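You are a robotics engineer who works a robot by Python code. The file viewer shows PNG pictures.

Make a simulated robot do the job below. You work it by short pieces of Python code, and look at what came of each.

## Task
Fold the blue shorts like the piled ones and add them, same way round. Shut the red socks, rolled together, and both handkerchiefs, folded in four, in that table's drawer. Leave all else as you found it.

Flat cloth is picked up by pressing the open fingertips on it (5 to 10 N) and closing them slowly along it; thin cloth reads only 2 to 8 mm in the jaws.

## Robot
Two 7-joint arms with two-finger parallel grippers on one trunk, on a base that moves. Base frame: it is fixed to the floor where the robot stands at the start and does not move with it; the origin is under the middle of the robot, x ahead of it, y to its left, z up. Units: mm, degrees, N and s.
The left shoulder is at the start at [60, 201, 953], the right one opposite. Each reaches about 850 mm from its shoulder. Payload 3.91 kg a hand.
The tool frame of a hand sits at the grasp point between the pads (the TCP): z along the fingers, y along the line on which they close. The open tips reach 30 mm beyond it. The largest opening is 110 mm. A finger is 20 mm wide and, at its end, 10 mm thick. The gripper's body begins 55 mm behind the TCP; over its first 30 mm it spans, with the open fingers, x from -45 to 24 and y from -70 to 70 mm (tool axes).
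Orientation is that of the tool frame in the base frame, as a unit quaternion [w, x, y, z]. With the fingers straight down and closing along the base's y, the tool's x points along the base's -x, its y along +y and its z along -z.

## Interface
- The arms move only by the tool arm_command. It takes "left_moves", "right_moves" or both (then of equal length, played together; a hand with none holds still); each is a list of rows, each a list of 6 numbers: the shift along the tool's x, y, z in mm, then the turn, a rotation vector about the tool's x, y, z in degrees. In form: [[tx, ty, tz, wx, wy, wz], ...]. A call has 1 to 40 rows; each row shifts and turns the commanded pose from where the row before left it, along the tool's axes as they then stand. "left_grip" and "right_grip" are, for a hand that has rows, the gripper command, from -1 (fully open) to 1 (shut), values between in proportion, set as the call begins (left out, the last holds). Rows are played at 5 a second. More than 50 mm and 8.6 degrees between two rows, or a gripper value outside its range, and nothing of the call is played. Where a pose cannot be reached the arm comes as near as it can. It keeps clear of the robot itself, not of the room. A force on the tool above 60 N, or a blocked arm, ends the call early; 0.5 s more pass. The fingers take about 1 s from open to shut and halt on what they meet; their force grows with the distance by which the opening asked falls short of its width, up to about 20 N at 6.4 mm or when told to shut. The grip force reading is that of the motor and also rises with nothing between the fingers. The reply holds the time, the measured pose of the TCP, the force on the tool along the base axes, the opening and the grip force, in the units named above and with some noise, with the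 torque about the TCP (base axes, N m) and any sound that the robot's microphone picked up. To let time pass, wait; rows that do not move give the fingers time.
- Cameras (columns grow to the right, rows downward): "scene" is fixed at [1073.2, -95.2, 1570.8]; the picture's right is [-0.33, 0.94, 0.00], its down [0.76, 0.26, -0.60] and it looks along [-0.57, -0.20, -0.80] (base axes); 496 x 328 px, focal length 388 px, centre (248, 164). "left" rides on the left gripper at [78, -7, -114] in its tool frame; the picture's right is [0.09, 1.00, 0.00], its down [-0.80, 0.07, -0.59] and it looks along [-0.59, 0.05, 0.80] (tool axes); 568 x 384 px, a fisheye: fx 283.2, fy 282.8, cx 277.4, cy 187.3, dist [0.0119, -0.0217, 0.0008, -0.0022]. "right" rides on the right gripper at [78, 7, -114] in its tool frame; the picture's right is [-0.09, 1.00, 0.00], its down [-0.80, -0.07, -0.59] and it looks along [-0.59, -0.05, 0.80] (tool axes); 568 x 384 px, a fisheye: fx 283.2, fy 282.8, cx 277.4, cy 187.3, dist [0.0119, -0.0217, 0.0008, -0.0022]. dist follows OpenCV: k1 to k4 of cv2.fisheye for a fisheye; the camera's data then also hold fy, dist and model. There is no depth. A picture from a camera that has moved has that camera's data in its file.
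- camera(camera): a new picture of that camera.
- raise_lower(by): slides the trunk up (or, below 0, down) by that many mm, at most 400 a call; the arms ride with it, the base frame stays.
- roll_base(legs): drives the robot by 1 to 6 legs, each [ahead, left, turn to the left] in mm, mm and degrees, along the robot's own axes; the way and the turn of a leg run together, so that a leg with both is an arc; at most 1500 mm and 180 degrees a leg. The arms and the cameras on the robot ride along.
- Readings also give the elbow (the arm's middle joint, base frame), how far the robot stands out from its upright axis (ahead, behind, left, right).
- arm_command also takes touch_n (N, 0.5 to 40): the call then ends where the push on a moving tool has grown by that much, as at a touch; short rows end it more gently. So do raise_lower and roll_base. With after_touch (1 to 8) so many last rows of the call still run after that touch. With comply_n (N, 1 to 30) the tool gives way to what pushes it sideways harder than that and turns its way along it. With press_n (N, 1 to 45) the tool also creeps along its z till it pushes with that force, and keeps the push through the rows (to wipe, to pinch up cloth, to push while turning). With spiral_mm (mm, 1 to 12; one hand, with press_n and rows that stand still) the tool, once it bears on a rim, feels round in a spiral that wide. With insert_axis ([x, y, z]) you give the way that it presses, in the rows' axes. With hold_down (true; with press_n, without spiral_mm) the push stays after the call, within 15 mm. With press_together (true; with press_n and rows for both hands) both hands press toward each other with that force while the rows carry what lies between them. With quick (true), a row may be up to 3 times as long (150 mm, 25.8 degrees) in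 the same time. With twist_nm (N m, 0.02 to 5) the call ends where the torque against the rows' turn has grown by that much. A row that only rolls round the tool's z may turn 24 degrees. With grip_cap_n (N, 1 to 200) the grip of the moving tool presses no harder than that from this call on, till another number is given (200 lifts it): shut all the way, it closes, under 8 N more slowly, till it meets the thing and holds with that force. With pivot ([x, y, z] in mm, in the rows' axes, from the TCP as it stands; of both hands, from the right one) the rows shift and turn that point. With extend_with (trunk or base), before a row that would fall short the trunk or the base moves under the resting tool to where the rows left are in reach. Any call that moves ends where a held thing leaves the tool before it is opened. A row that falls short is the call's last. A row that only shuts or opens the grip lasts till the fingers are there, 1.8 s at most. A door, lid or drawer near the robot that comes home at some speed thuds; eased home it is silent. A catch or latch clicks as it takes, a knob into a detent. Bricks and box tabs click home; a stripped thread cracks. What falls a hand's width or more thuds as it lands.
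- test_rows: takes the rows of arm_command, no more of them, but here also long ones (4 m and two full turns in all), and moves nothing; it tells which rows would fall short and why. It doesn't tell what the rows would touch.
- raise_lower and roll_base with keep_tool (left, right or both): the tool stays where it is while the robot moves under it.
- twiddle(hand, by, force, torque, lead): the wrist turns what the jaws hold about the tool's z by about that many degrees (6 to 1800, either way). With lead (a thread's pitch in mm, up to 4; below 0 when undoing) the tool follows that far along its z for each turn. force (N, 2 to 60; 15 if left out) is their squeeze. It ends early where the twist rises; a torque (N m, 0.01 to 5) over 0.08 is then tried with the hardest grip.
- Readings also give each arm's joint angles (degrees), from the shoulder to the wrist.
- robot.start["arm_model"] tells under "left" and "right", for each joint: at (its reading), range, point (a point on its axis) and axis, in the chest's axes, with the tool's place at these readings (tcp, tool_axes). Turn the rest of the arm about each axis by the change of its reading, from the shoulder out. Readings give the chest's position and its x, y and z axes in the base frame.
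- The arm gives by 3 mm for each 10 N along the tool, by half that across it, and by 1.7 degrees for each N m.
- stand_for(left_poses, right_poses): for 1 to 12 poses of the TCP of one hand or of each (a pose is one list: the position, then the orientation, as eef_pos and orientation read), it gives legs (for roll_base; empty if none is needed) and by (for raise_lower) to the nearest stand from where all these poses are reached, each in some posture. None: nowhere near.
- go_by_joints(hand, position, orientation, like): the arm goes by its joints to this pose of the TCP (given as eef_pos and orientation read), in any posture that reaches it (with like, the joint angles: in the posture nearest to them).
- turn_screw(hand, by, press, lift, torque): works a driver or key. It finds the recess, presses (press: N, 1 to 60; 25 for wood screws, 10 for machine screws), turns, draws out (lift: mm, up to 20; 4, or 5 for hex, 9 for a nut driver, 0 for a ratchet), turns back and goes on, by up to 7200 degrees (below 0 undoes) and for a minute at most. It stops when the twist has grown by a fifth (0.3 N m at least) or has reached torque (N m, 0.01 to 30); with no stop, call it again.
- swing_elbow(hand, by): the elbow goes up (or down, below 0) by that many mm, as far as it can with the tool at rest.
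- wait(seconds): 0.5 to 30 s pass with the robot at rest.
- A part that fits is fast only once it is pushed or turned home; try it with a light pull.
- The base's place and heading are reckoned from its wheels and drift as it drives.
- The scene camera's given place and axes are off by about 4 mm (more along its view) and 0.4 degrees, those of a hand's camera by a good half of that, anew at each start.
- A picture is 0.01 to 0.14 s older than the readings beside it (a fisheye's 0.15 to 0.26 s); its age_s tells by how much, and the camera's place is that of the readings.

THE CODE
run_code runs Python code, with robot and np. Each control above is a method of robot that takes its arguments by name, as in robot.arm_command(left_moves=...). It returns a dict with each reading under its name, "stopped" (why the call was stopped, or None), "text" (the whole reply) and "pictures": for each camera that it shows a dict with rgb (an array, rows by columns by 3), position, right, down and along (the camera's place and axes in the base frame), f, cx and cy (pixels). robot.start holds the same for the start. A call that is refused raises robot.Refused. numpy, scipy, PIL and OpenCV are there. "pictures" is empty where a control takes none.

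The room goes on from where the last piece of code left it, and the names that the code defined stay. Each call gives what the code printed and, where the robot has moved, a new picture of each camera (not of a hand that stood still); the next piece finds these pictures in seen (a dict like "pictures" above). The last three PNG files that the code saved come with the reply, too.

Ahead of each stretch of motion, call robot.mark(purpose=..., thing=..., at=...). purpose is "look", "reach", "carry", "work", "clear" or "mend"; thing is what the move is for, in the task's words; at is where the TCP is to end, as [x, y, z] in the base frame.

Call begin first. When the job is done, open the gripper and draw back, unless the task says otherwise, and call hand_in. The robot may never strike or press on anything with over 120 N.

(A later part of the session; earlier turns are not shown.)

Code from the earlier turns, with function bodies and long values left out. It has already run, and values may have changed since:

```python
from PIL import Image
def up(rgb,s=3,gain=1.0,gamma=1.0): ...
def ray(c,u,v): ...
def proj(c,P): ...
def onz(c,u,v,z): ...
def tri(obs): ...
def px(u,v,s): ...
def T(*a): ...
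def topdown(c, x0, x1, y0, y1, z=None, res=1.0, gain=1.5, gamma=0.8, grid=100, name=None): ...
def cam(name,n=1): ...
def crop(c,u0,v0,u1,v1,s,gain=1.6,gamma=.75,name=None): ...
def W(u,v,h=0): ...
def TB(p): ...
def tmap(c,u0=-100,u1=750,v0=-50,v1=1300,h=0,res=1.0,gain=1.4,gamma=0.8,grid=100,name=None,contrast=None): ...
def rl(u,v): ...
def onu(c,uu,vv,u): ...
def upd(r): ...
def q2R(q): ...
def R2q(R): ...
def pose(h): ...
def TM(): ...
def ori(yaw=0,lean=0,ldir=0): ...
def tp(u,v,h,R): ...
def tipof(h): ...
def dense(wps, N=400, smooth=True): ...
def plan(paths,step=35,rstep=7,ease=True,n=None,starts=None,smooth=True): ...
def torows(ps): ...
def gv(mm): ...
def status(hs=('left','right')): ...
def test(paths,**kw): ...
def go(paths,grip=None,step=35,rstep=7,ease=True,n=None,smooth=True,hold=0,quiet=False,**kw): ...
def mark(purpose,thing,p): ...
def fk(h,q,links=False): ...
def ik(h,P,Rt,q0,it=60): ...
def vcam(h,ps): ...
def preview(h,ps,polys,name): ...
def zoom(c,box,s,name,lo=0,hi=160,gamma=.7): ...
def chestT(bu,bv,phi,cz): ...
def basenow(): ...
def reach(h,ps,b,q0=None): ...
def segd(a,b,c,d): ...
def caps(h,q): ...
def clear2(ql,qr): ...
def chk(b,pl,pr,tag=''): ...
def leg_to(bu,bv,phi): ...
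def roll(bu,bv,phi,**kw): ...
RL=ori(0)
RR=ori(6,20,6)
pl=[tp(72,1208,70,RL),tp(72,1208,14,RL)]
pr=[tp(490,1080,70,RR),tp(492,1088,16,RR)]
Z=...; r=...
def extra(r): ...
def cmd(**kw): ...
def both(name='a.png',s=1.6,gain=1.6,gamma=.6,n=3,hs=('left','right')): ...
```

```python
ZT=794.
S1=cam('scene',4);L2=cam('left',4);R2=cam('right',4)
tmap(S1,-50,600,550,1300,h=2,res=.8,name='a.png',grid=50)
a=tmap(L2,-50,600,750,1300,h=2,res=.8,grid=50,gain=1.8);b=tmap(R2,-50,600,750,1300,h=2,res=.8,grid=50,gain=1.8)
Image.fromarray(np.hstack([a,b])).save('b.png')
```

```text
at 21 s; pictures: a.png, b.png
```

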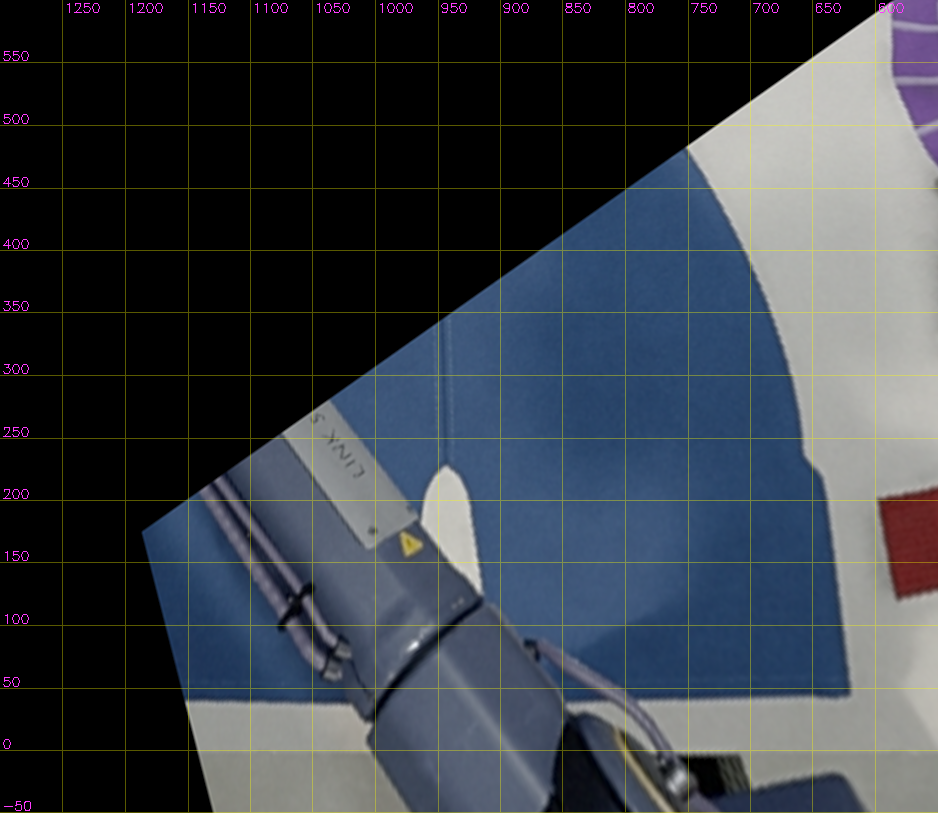

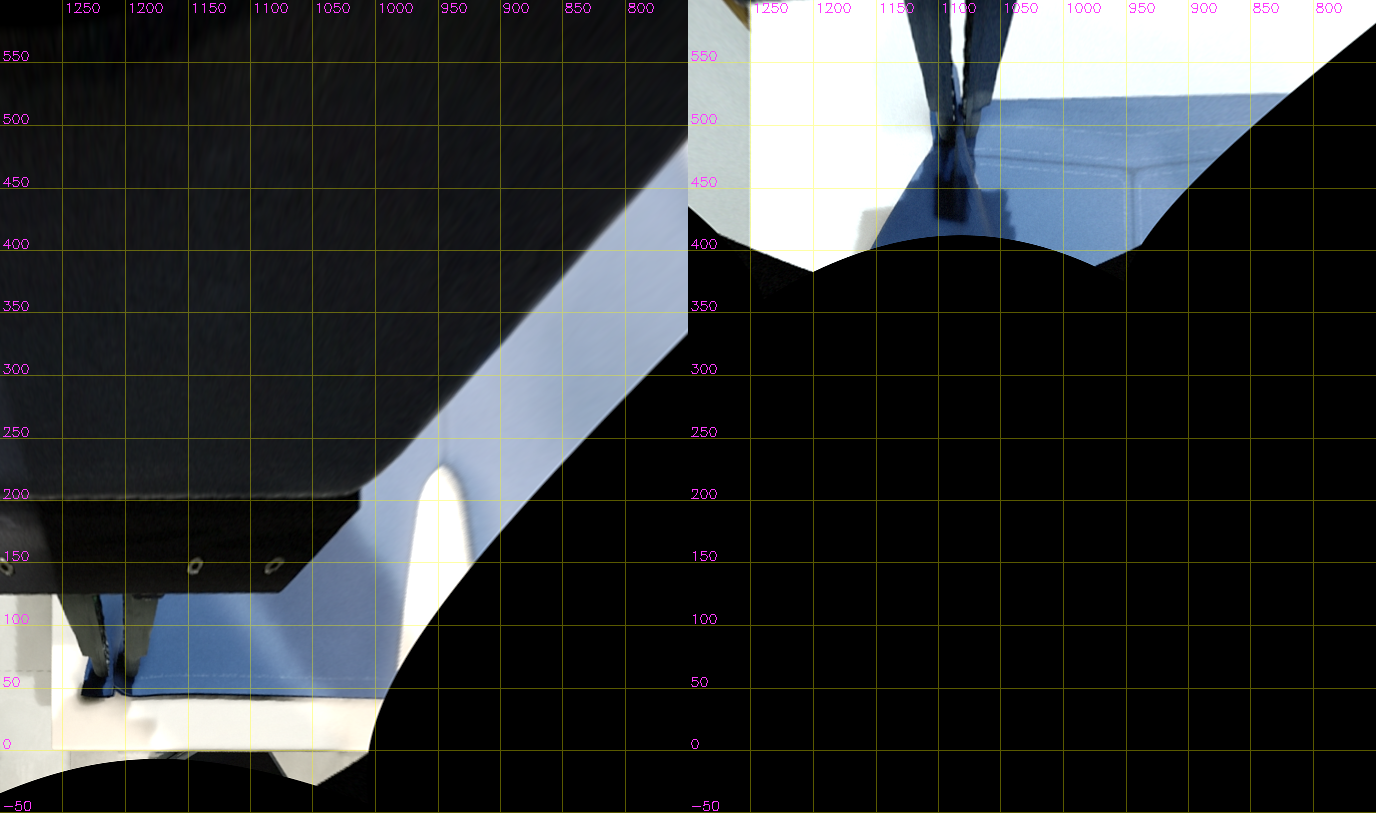

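```python
RRe=ori(0,26,30);RLe=ori(0,10,90)
pl=[tp(76,1190,60,RL),tp(85,1125,165,RL)];pr=[tp(497,1078,30,RR),tp(495,1042,78,RR)]
r=test({'left':pl,'right':pr},step=25)
if 'every row' in r['text']:
    mark('work','blue shorts',pl[-1][0])
    go({'left':pl,'right':pr},grip={'left':0,'right':0},step=25,grip_cap_n=200)
    both()
```

```text
every row is in reach
  left tip [  83.9 1124.6  162.2] F [0.4, -0.2, -0.8] gap 6.0 grip 13.1 q [-20.  28. -10. 118. -24.  40.  -2.]
  right tip [ 495.7 1041.8   74.7] F [-0.8, 0.1, 0.1] gap 6.5 grip 6.2 q [-12.  70.  -8.  58. -36.  43.  57.]
  t 23.3 base [297.7, -2.4, 16.1] chest z 1133.1
  off by left [-1.2 -0.3 -2.8]
  off by right [ 0.6 -0.4 -3.3]
at 23 s; pictures: scene, right, left, a.png
```

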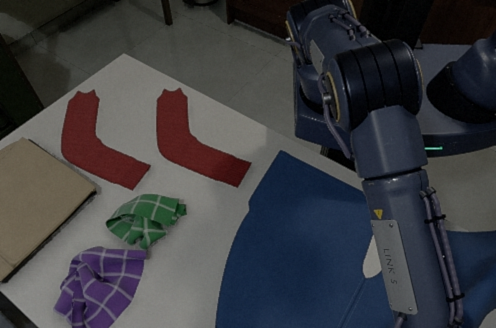

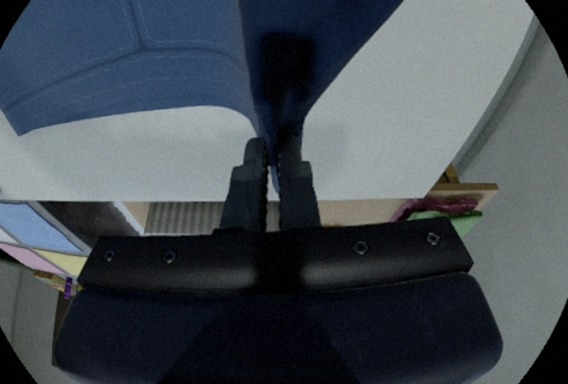

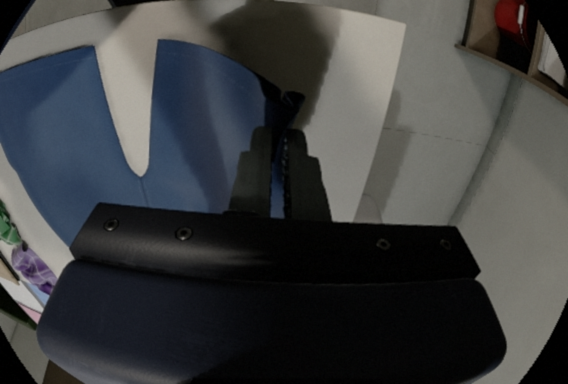

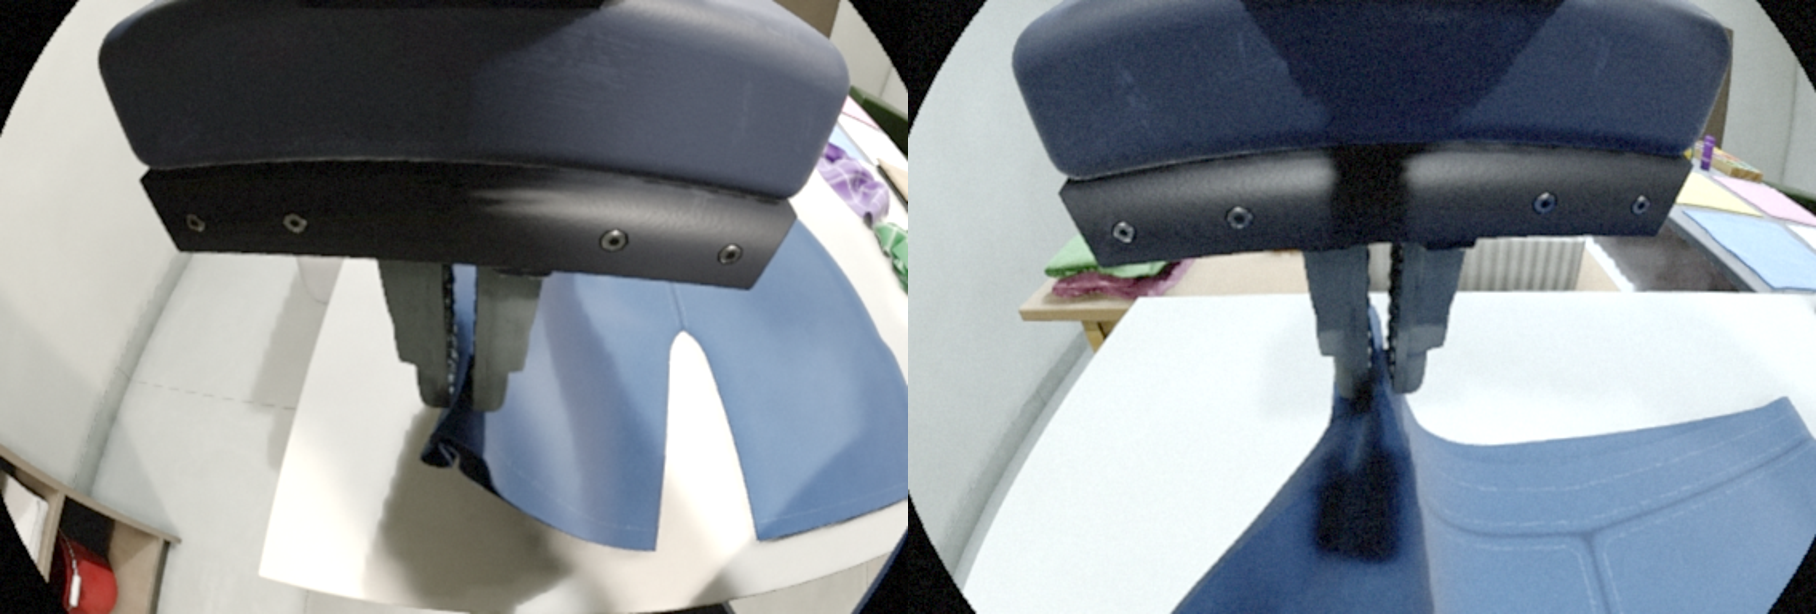

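```python
mark('work','blue shorts',W(495,845,105))
b=basenow()
roll(b[0],b[1]-195,b[2]);status()
b=basenow()
roll(b[0],b[1]-100,b[2],keep_tool='right');status()
both()
```

```text
leg [-104.1 -164.9    0. ]
base [-167.4  601.2   32.4 1133.1]
  left tip [ 80.7 931.1 161.6] F [0.4, -0.3, -0.8] gap 6.0 grip 13.4 q [-20.  28. -10. 118. -24.  40.  -2.]
  right tip [492.4 849.   75.1] F [-0.6, 0.3, 0.2] gap 6.5 grip 6.7 q [-12.  70.  -8.  58. -36.  44.  57.]
  t 25.2 base [245.4, -182.0, 16.3] chest z 1133.1
leg [-53.7 -84.4   0. ]
base [-167.5  497.5   32.4 1133. ]
  left tip [ 79.8 832.7 161.1] F [0.9, 0.3, -0.6] gap 6.0 grip 13.5 q [-20.  28. -10. 118. -24.  40.  -2.]
  right tip [491.4 851.3  74.6] F [-0.7, 0.3, 0.0] gap 6.5 grip 6.8 q [-15.  90.  -4.  20. -32.  63.  51.]
  t 28.0 base [216.5, -281.5, 16.3] chest z 1133.0
at 28 s; pictures: scene, right, left, a.png
```

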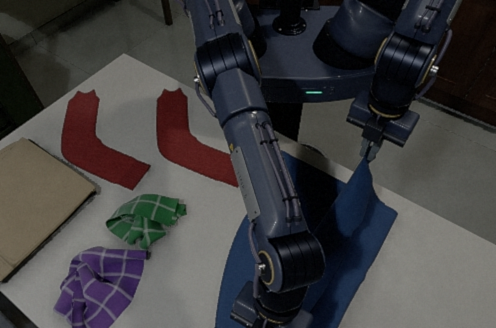

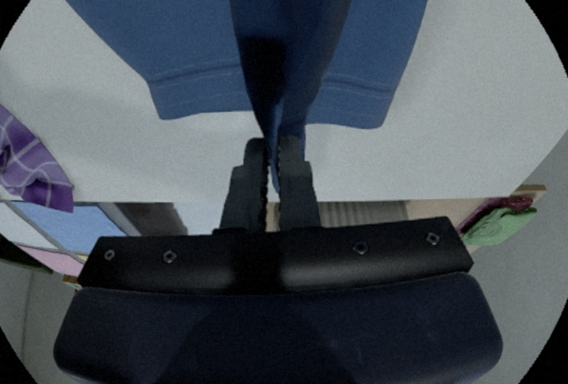

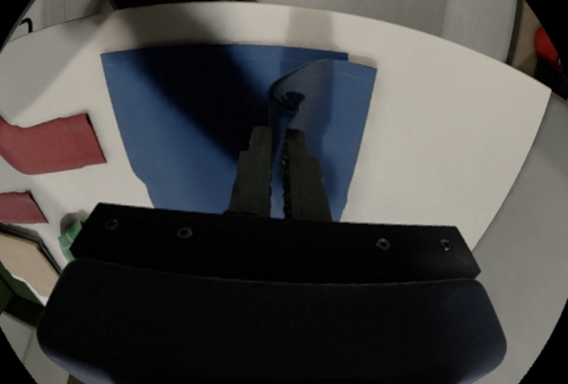

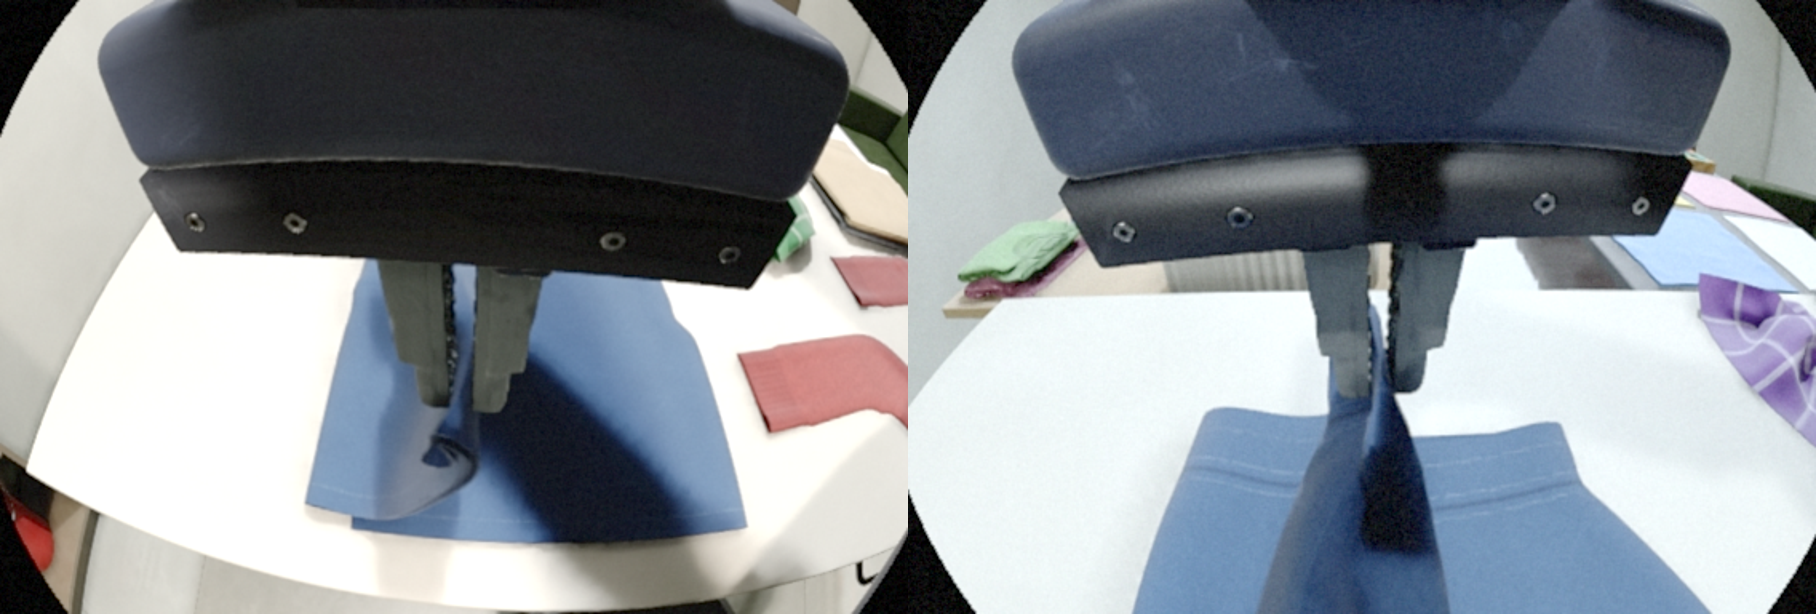

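```python
L2=cam('left',4);R2=cam('right',4)
a=tmap(L2,-30,300,570,1050,h=2,res=.5,grid=50,gain=1.8,name='a.png');b=tmap(R2,330,700,570,1050,h=2,res=.5,grid=50,gain=1.6,name='b.png')
```

```text
at 28 s; pictures: a.png, b.png
```

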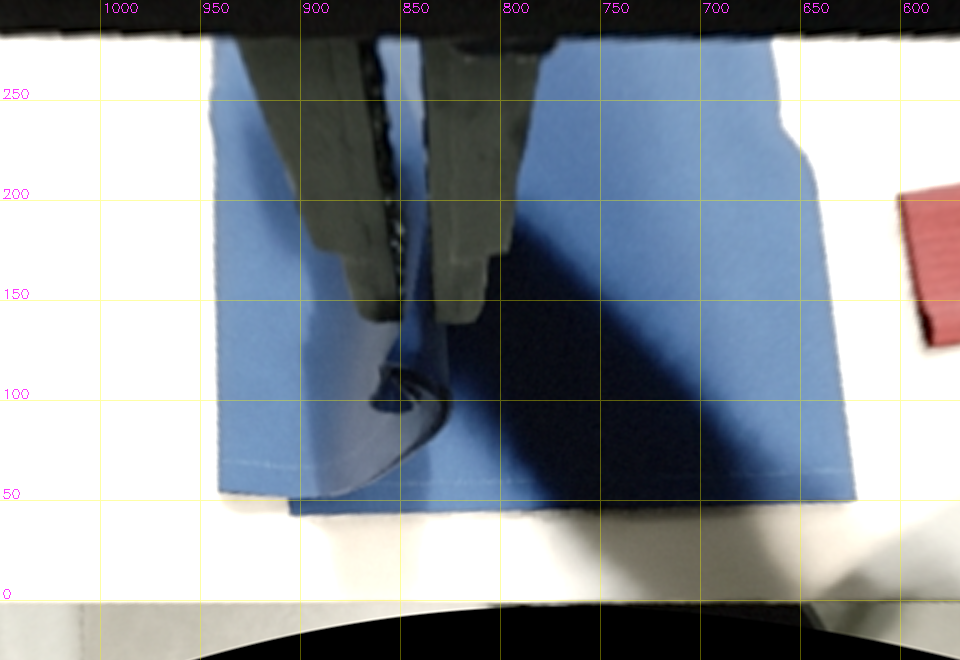

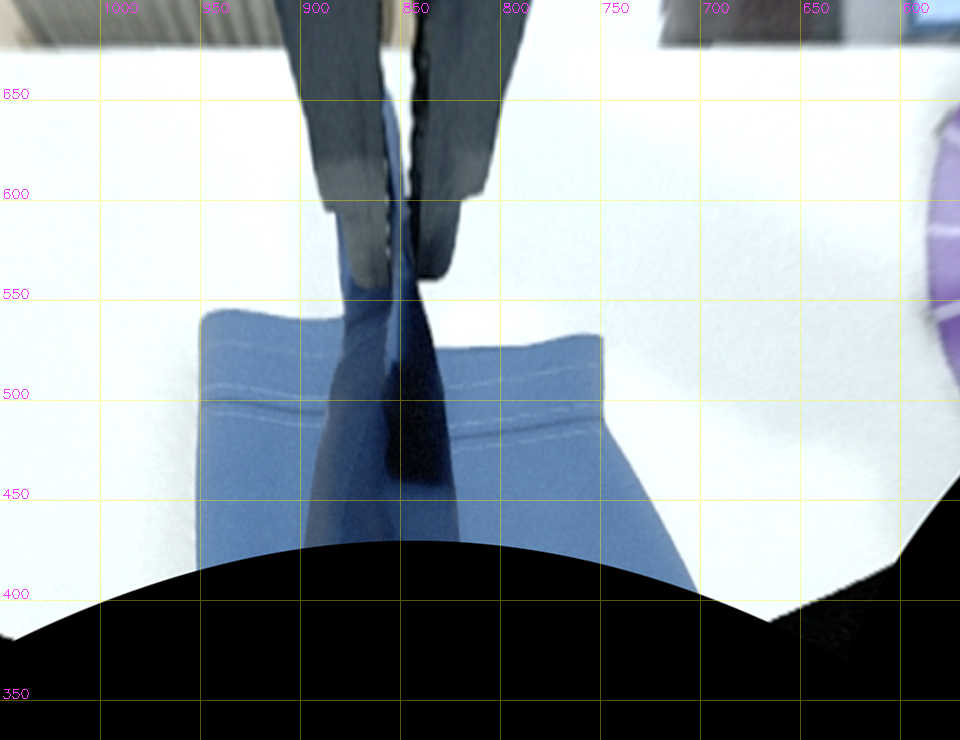

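```python
pl=[tp(78,745,105,ori(0,5,90)),tp(78,686,17,RLe)];pr=[tp(500,826,48,ori(3,23,20)),tp(504,811,19,RRe)]
r=test({'left':pl,'right':pr},step=22)
if 'every row' in r['text']:
    mark('work','blue shorts',pl[-1][0])
    go({'left':pl,'right':pr},step=22)
    both()
```

```text
every row is in reach
  left tip [ 79.6 685.6  17.2] F [2.9, 1.1, 0.4] gap 6.0 grip 13.4 q [-56.  66. -21. 122. -28.  11.  40.]
  right tip [503.  810.1  19.3] F [-2.4, 0.3, 0.5] gap 6.5 grip 6.6 q [-10.  80.  -7.  50. -33.  31.  63.]
  t 31.1 base [216.5, -281.4, 16.3] chest z 1133.1
at 31 s; pictures: scene, right, left, a.png
```

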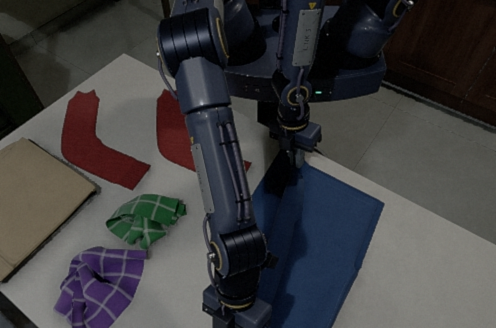

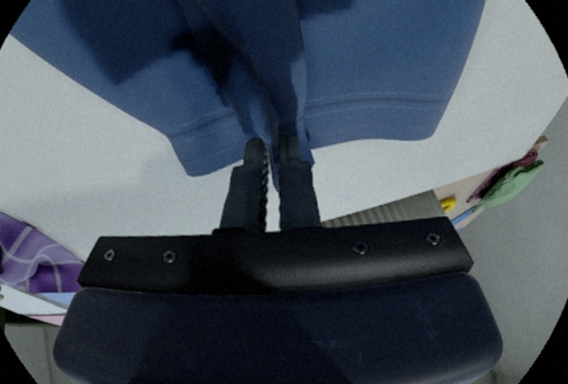

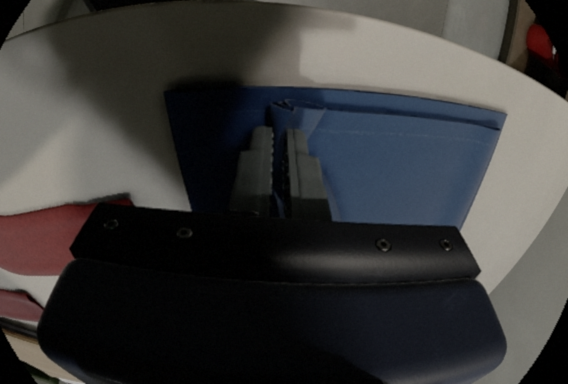

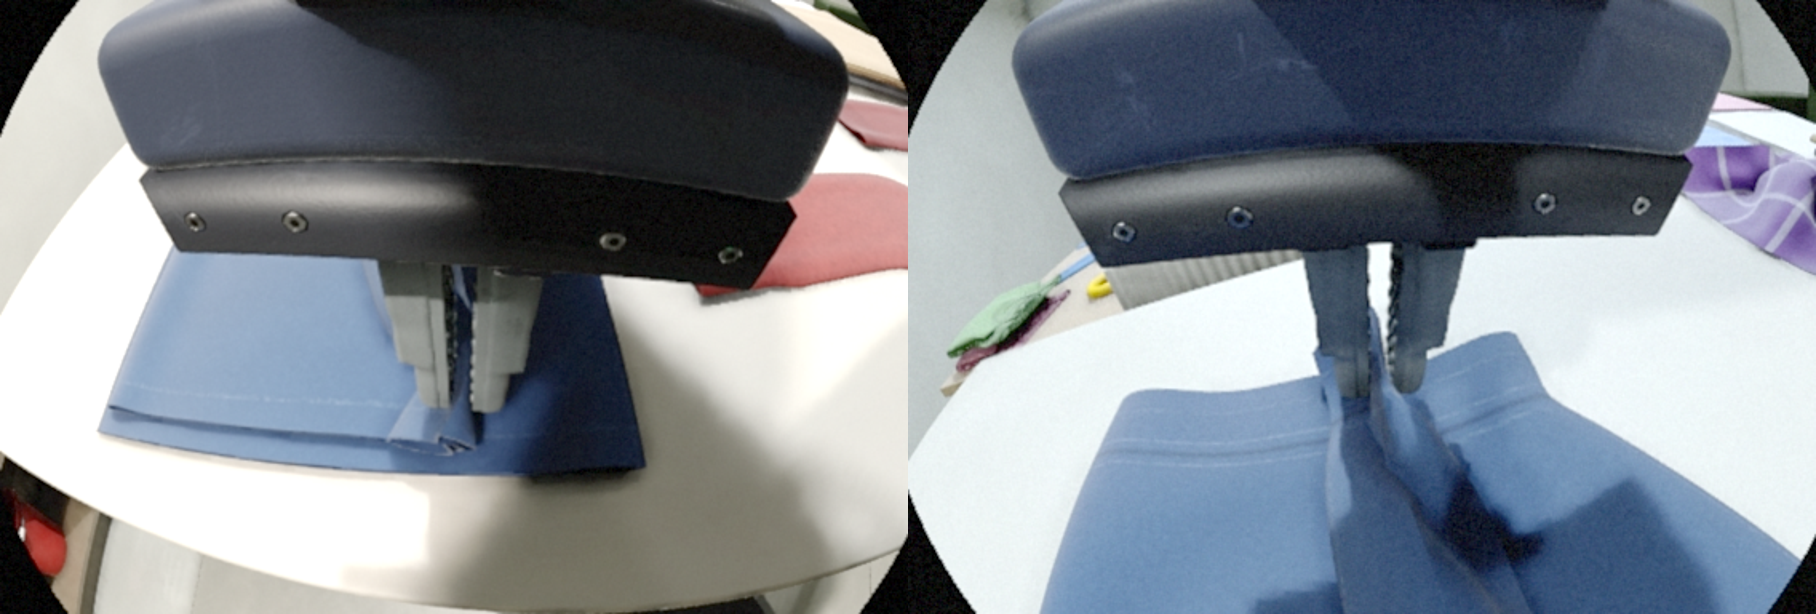

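```python
mark('clear','blue shorts',pose('left')[0])
cmd(left_moves=[Z],right_moves=[Z],left_grip=gv(60),right_grip=gv(60));status()
both()
```

```text
left tip [ 78.3 685.4  17.4] F [0.1, -0.4, -0.2] gap 59.5 grip 0.0 q [-56.  66. -20. 122. -28.  12.  40.]
  right tip [503.9 810.1  19.3] F [0.0, 0.0, 0.5] gap 60.3 grip 0.1 q [-10.  80.  -8.  50. -33.  30.  64.]
  t 32.2 base [216.5, -281.4, 16.3] chest z 1133.1
at 32 s; pictures: scene, right, left, a.png
```

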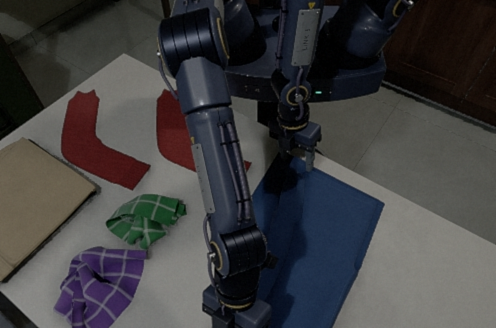

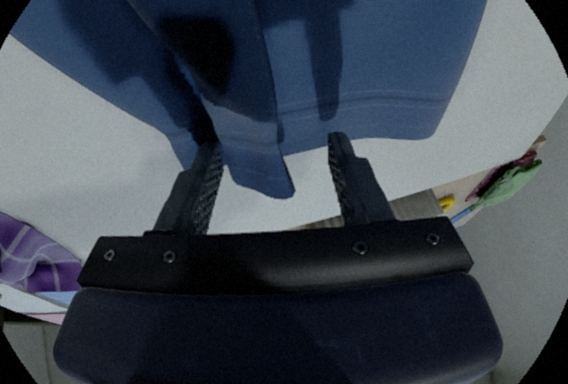

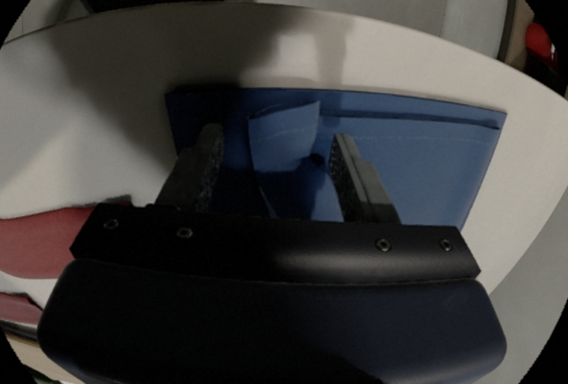

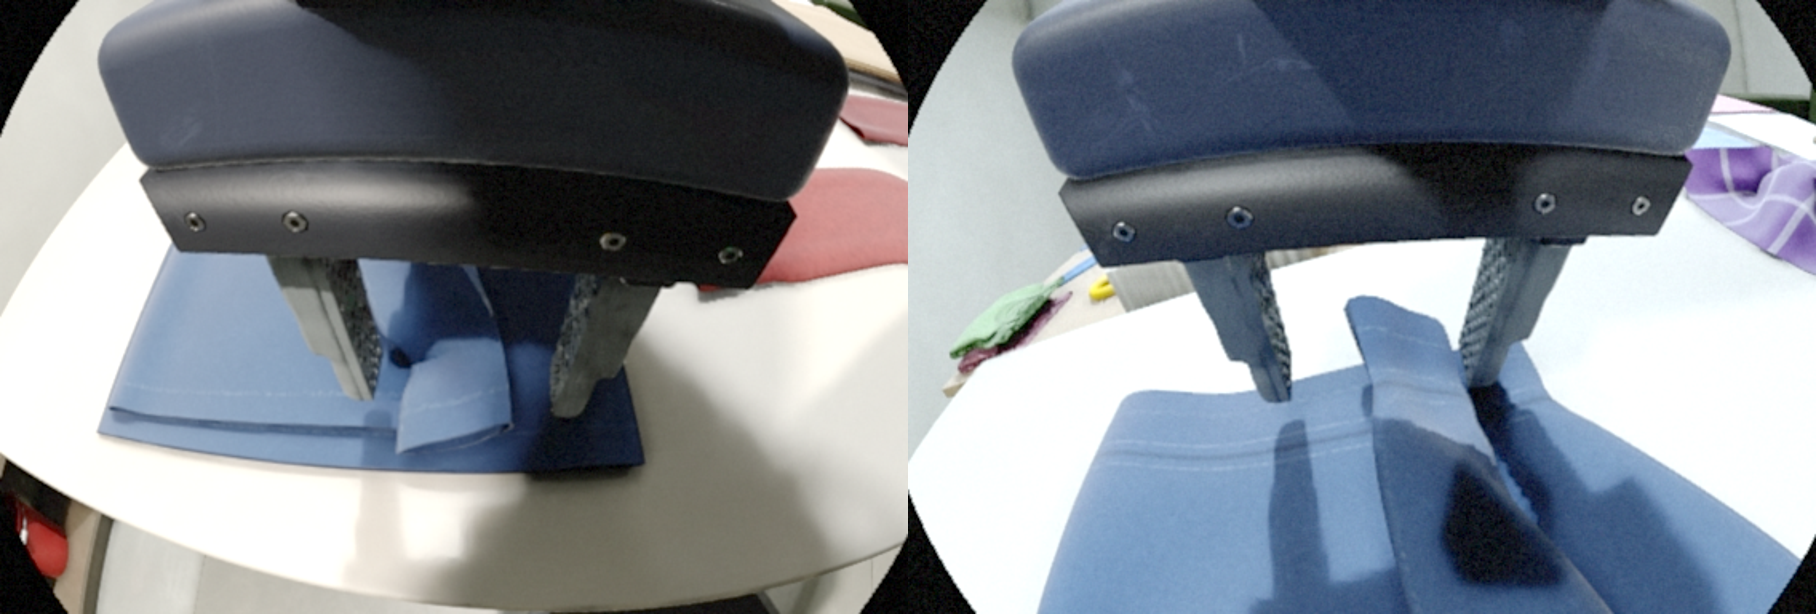

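```python
pl=[tp(78,676,14,ori(0,3,-90)),tp(76,640,17,ori(0,10,-90)),tp(74,605,22,ori(0,16,-90))]
pr=[tp(497,800,16,ori(0,21,0)),tp(495,765,17,ori(0,22,-12)),tp(495,725,20,ori(0,22,-20))]
r=test({'left':pl,'right':pr},step=18)
if 'every row' in r['text']:
    mark('work','blue shorts',pl[-1][0])
    go({'left':pl,'right':pr},step=18)
    both()
```

```text
every row is in reach
  left tip [ 74.1 605.1  22. ] F [0.4, 0.7, 0.1] gap 59.5 grip 0.0 q [-28.  61.   3. 123. -29.   7.  28.]
  right tip [494.7 725.1  20.2] F [-0.6, -0.1, 0.5] gap 60.3 grip 0.2 q [-13.  79. -14.  52. -35.  48.  64.]
  t 34.5 base [216.5, -281.4, 16.3] chest z 1133.0
at 34 s; pictures: scene, right, left, a.png
```

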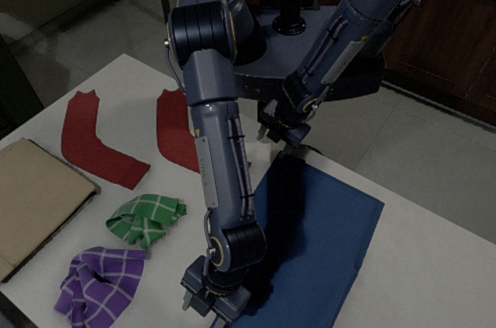

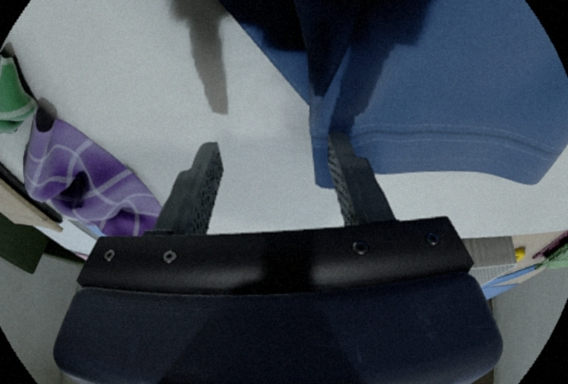

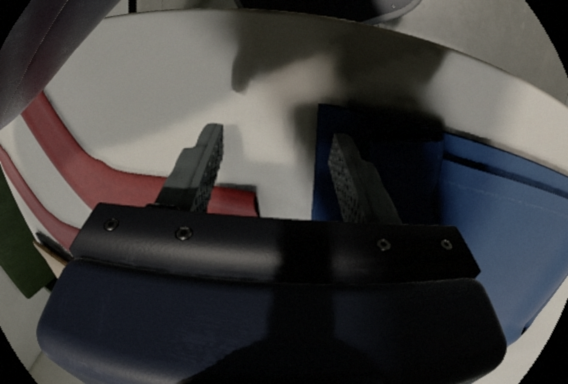

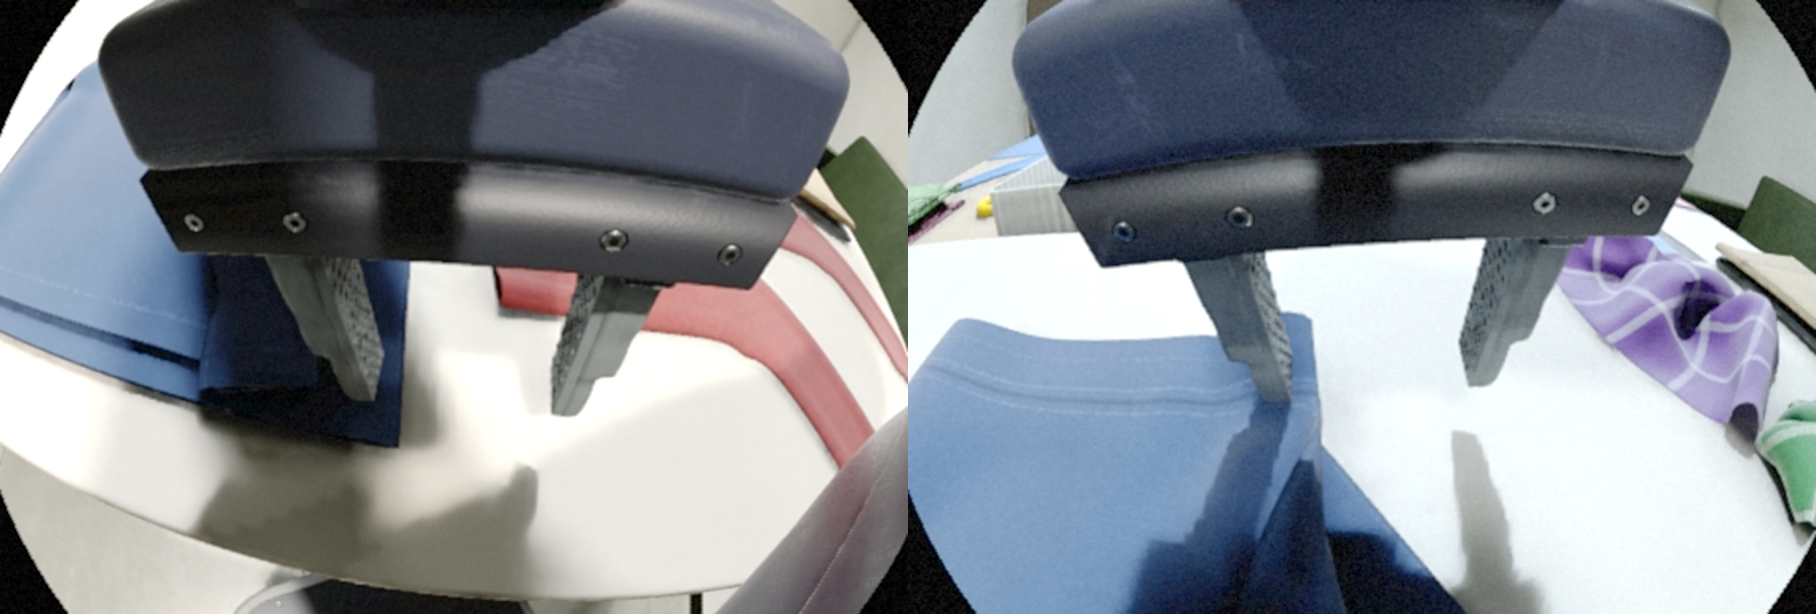

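```python
L2=cam('left',12);R2=cam('right',12);S2=cam('scene',12)
zoom(L2,(40,130,330,310),5,'a.png',hi=90,gamma=.6)
zoom(R2,(150,170,450,384),4.5,'b.png',hi=90,gamma=.6)
tmap(S2,-30,600,550,1000,h=5,res=.6,name='c.png',grid=50,gain=3,gamma=.7)
```

```text
at 34 s; pictures: a.png, b.png, c.png
```

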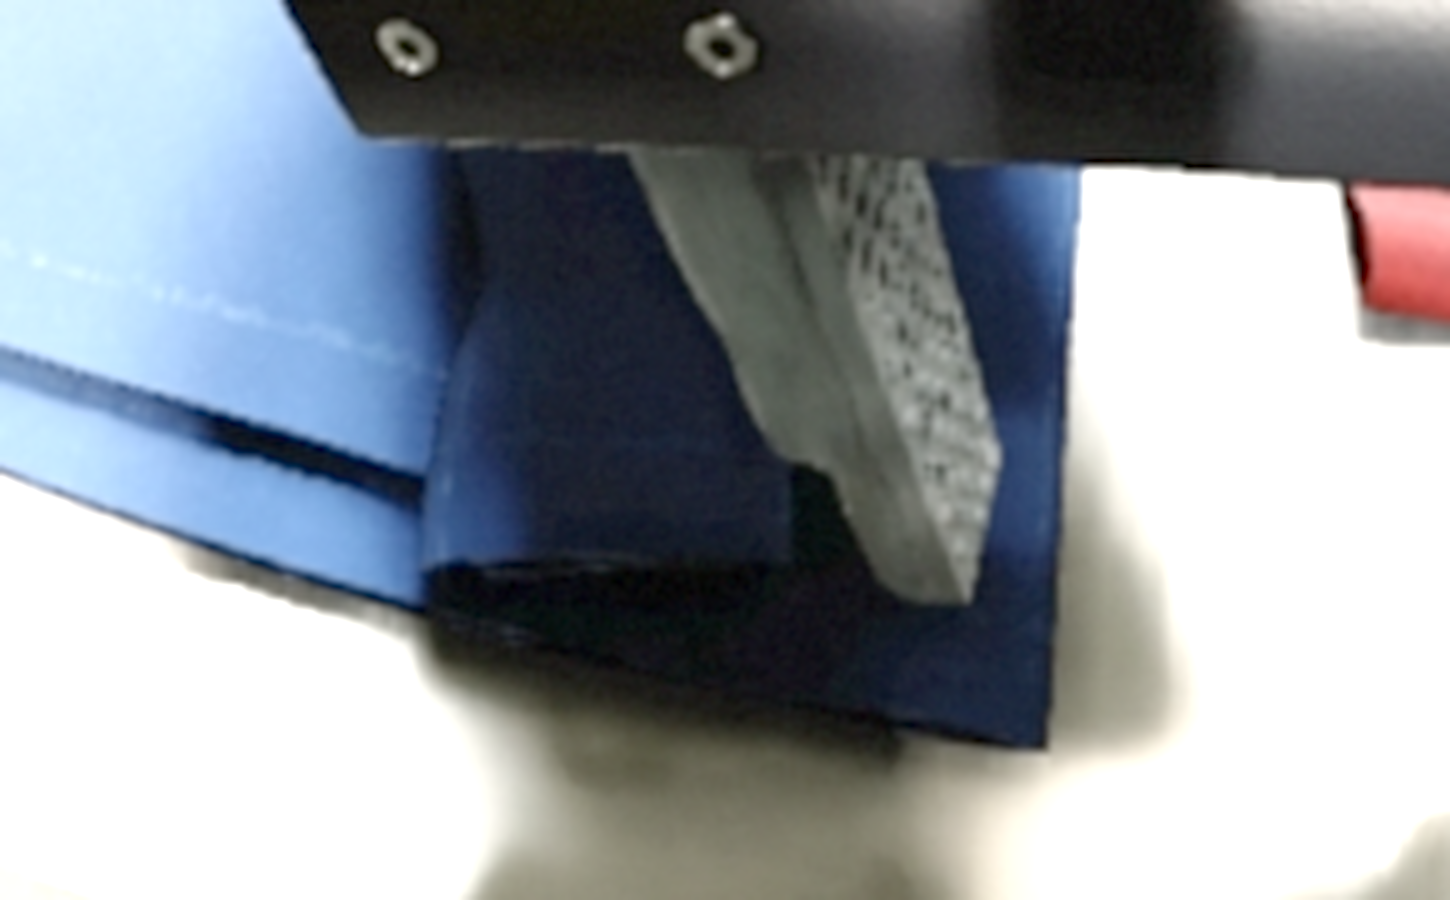

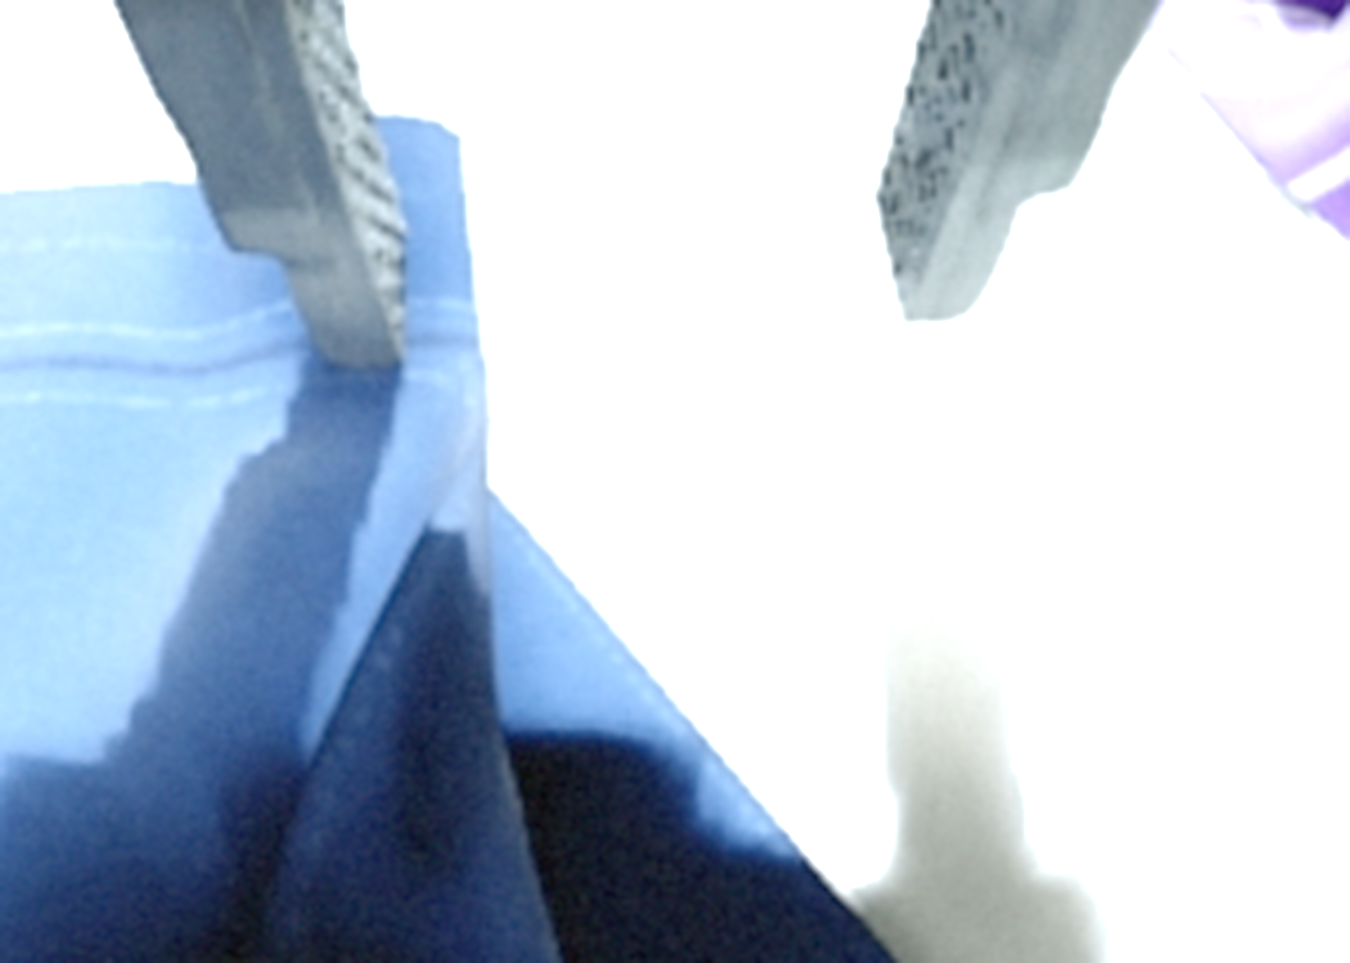

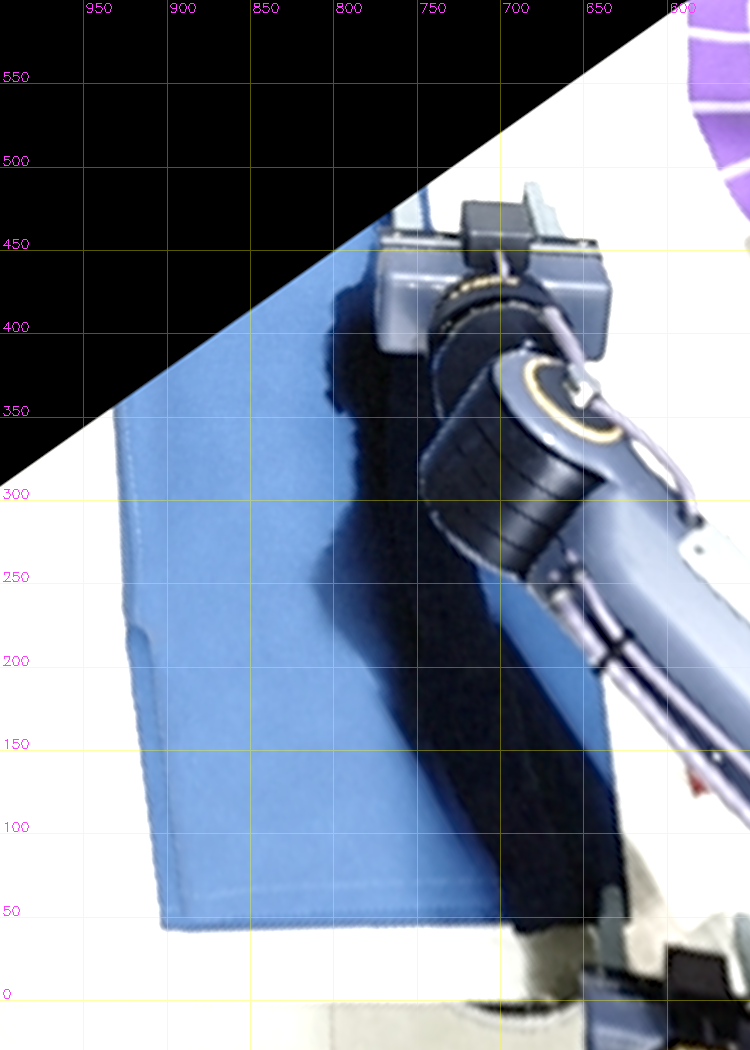

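```python
pl=[tp(80,625,75,ori(0,12,-90)),tp(170,880,150,ori(25))];pr=[tp(480,725,70,ori(0,20,-15)),tp(290,660,140,ori(10,5,0))]
r=test({'left':pl,'right':pr},step=40)
if 'every row' in r['text']:
    mark('mend','blue shorts',pr[-1][0])
    go({'left':pl,'right':pr},step=40)
    both(n=6)
    L2=cam('left',8);R2=cam('right',8)
    a=tmap(L2,0,560,570,1000,h=8,res=.6,grid=50,gain=2.2);b=tmap(R2,0,560,570,1000,h=8,res=.6,grid=50,gain=2.2)
    Image.fromarray(np.hstack([a,b])).save('b.png')
```

```text
every row is in reach
  left tip [170.4 879.2 151.4] F [0.0, 0.2, -0.4] gap 59.5 grip 0.2 q [-13.  41.  -4.  96. -23.  48.  18.]
  right tip [289.5 659.8 139.3] F [0.0, -0.2, 0.2] gap 60.1 grip 0.1 q [-20.  42.  -5. 102. -30.  42.  62.]
  t 37.5 base [216.5, -281.4, 16.3] chest z 1133.7
at 38 s; pictures: scene, right, left, a.png, b.png
```

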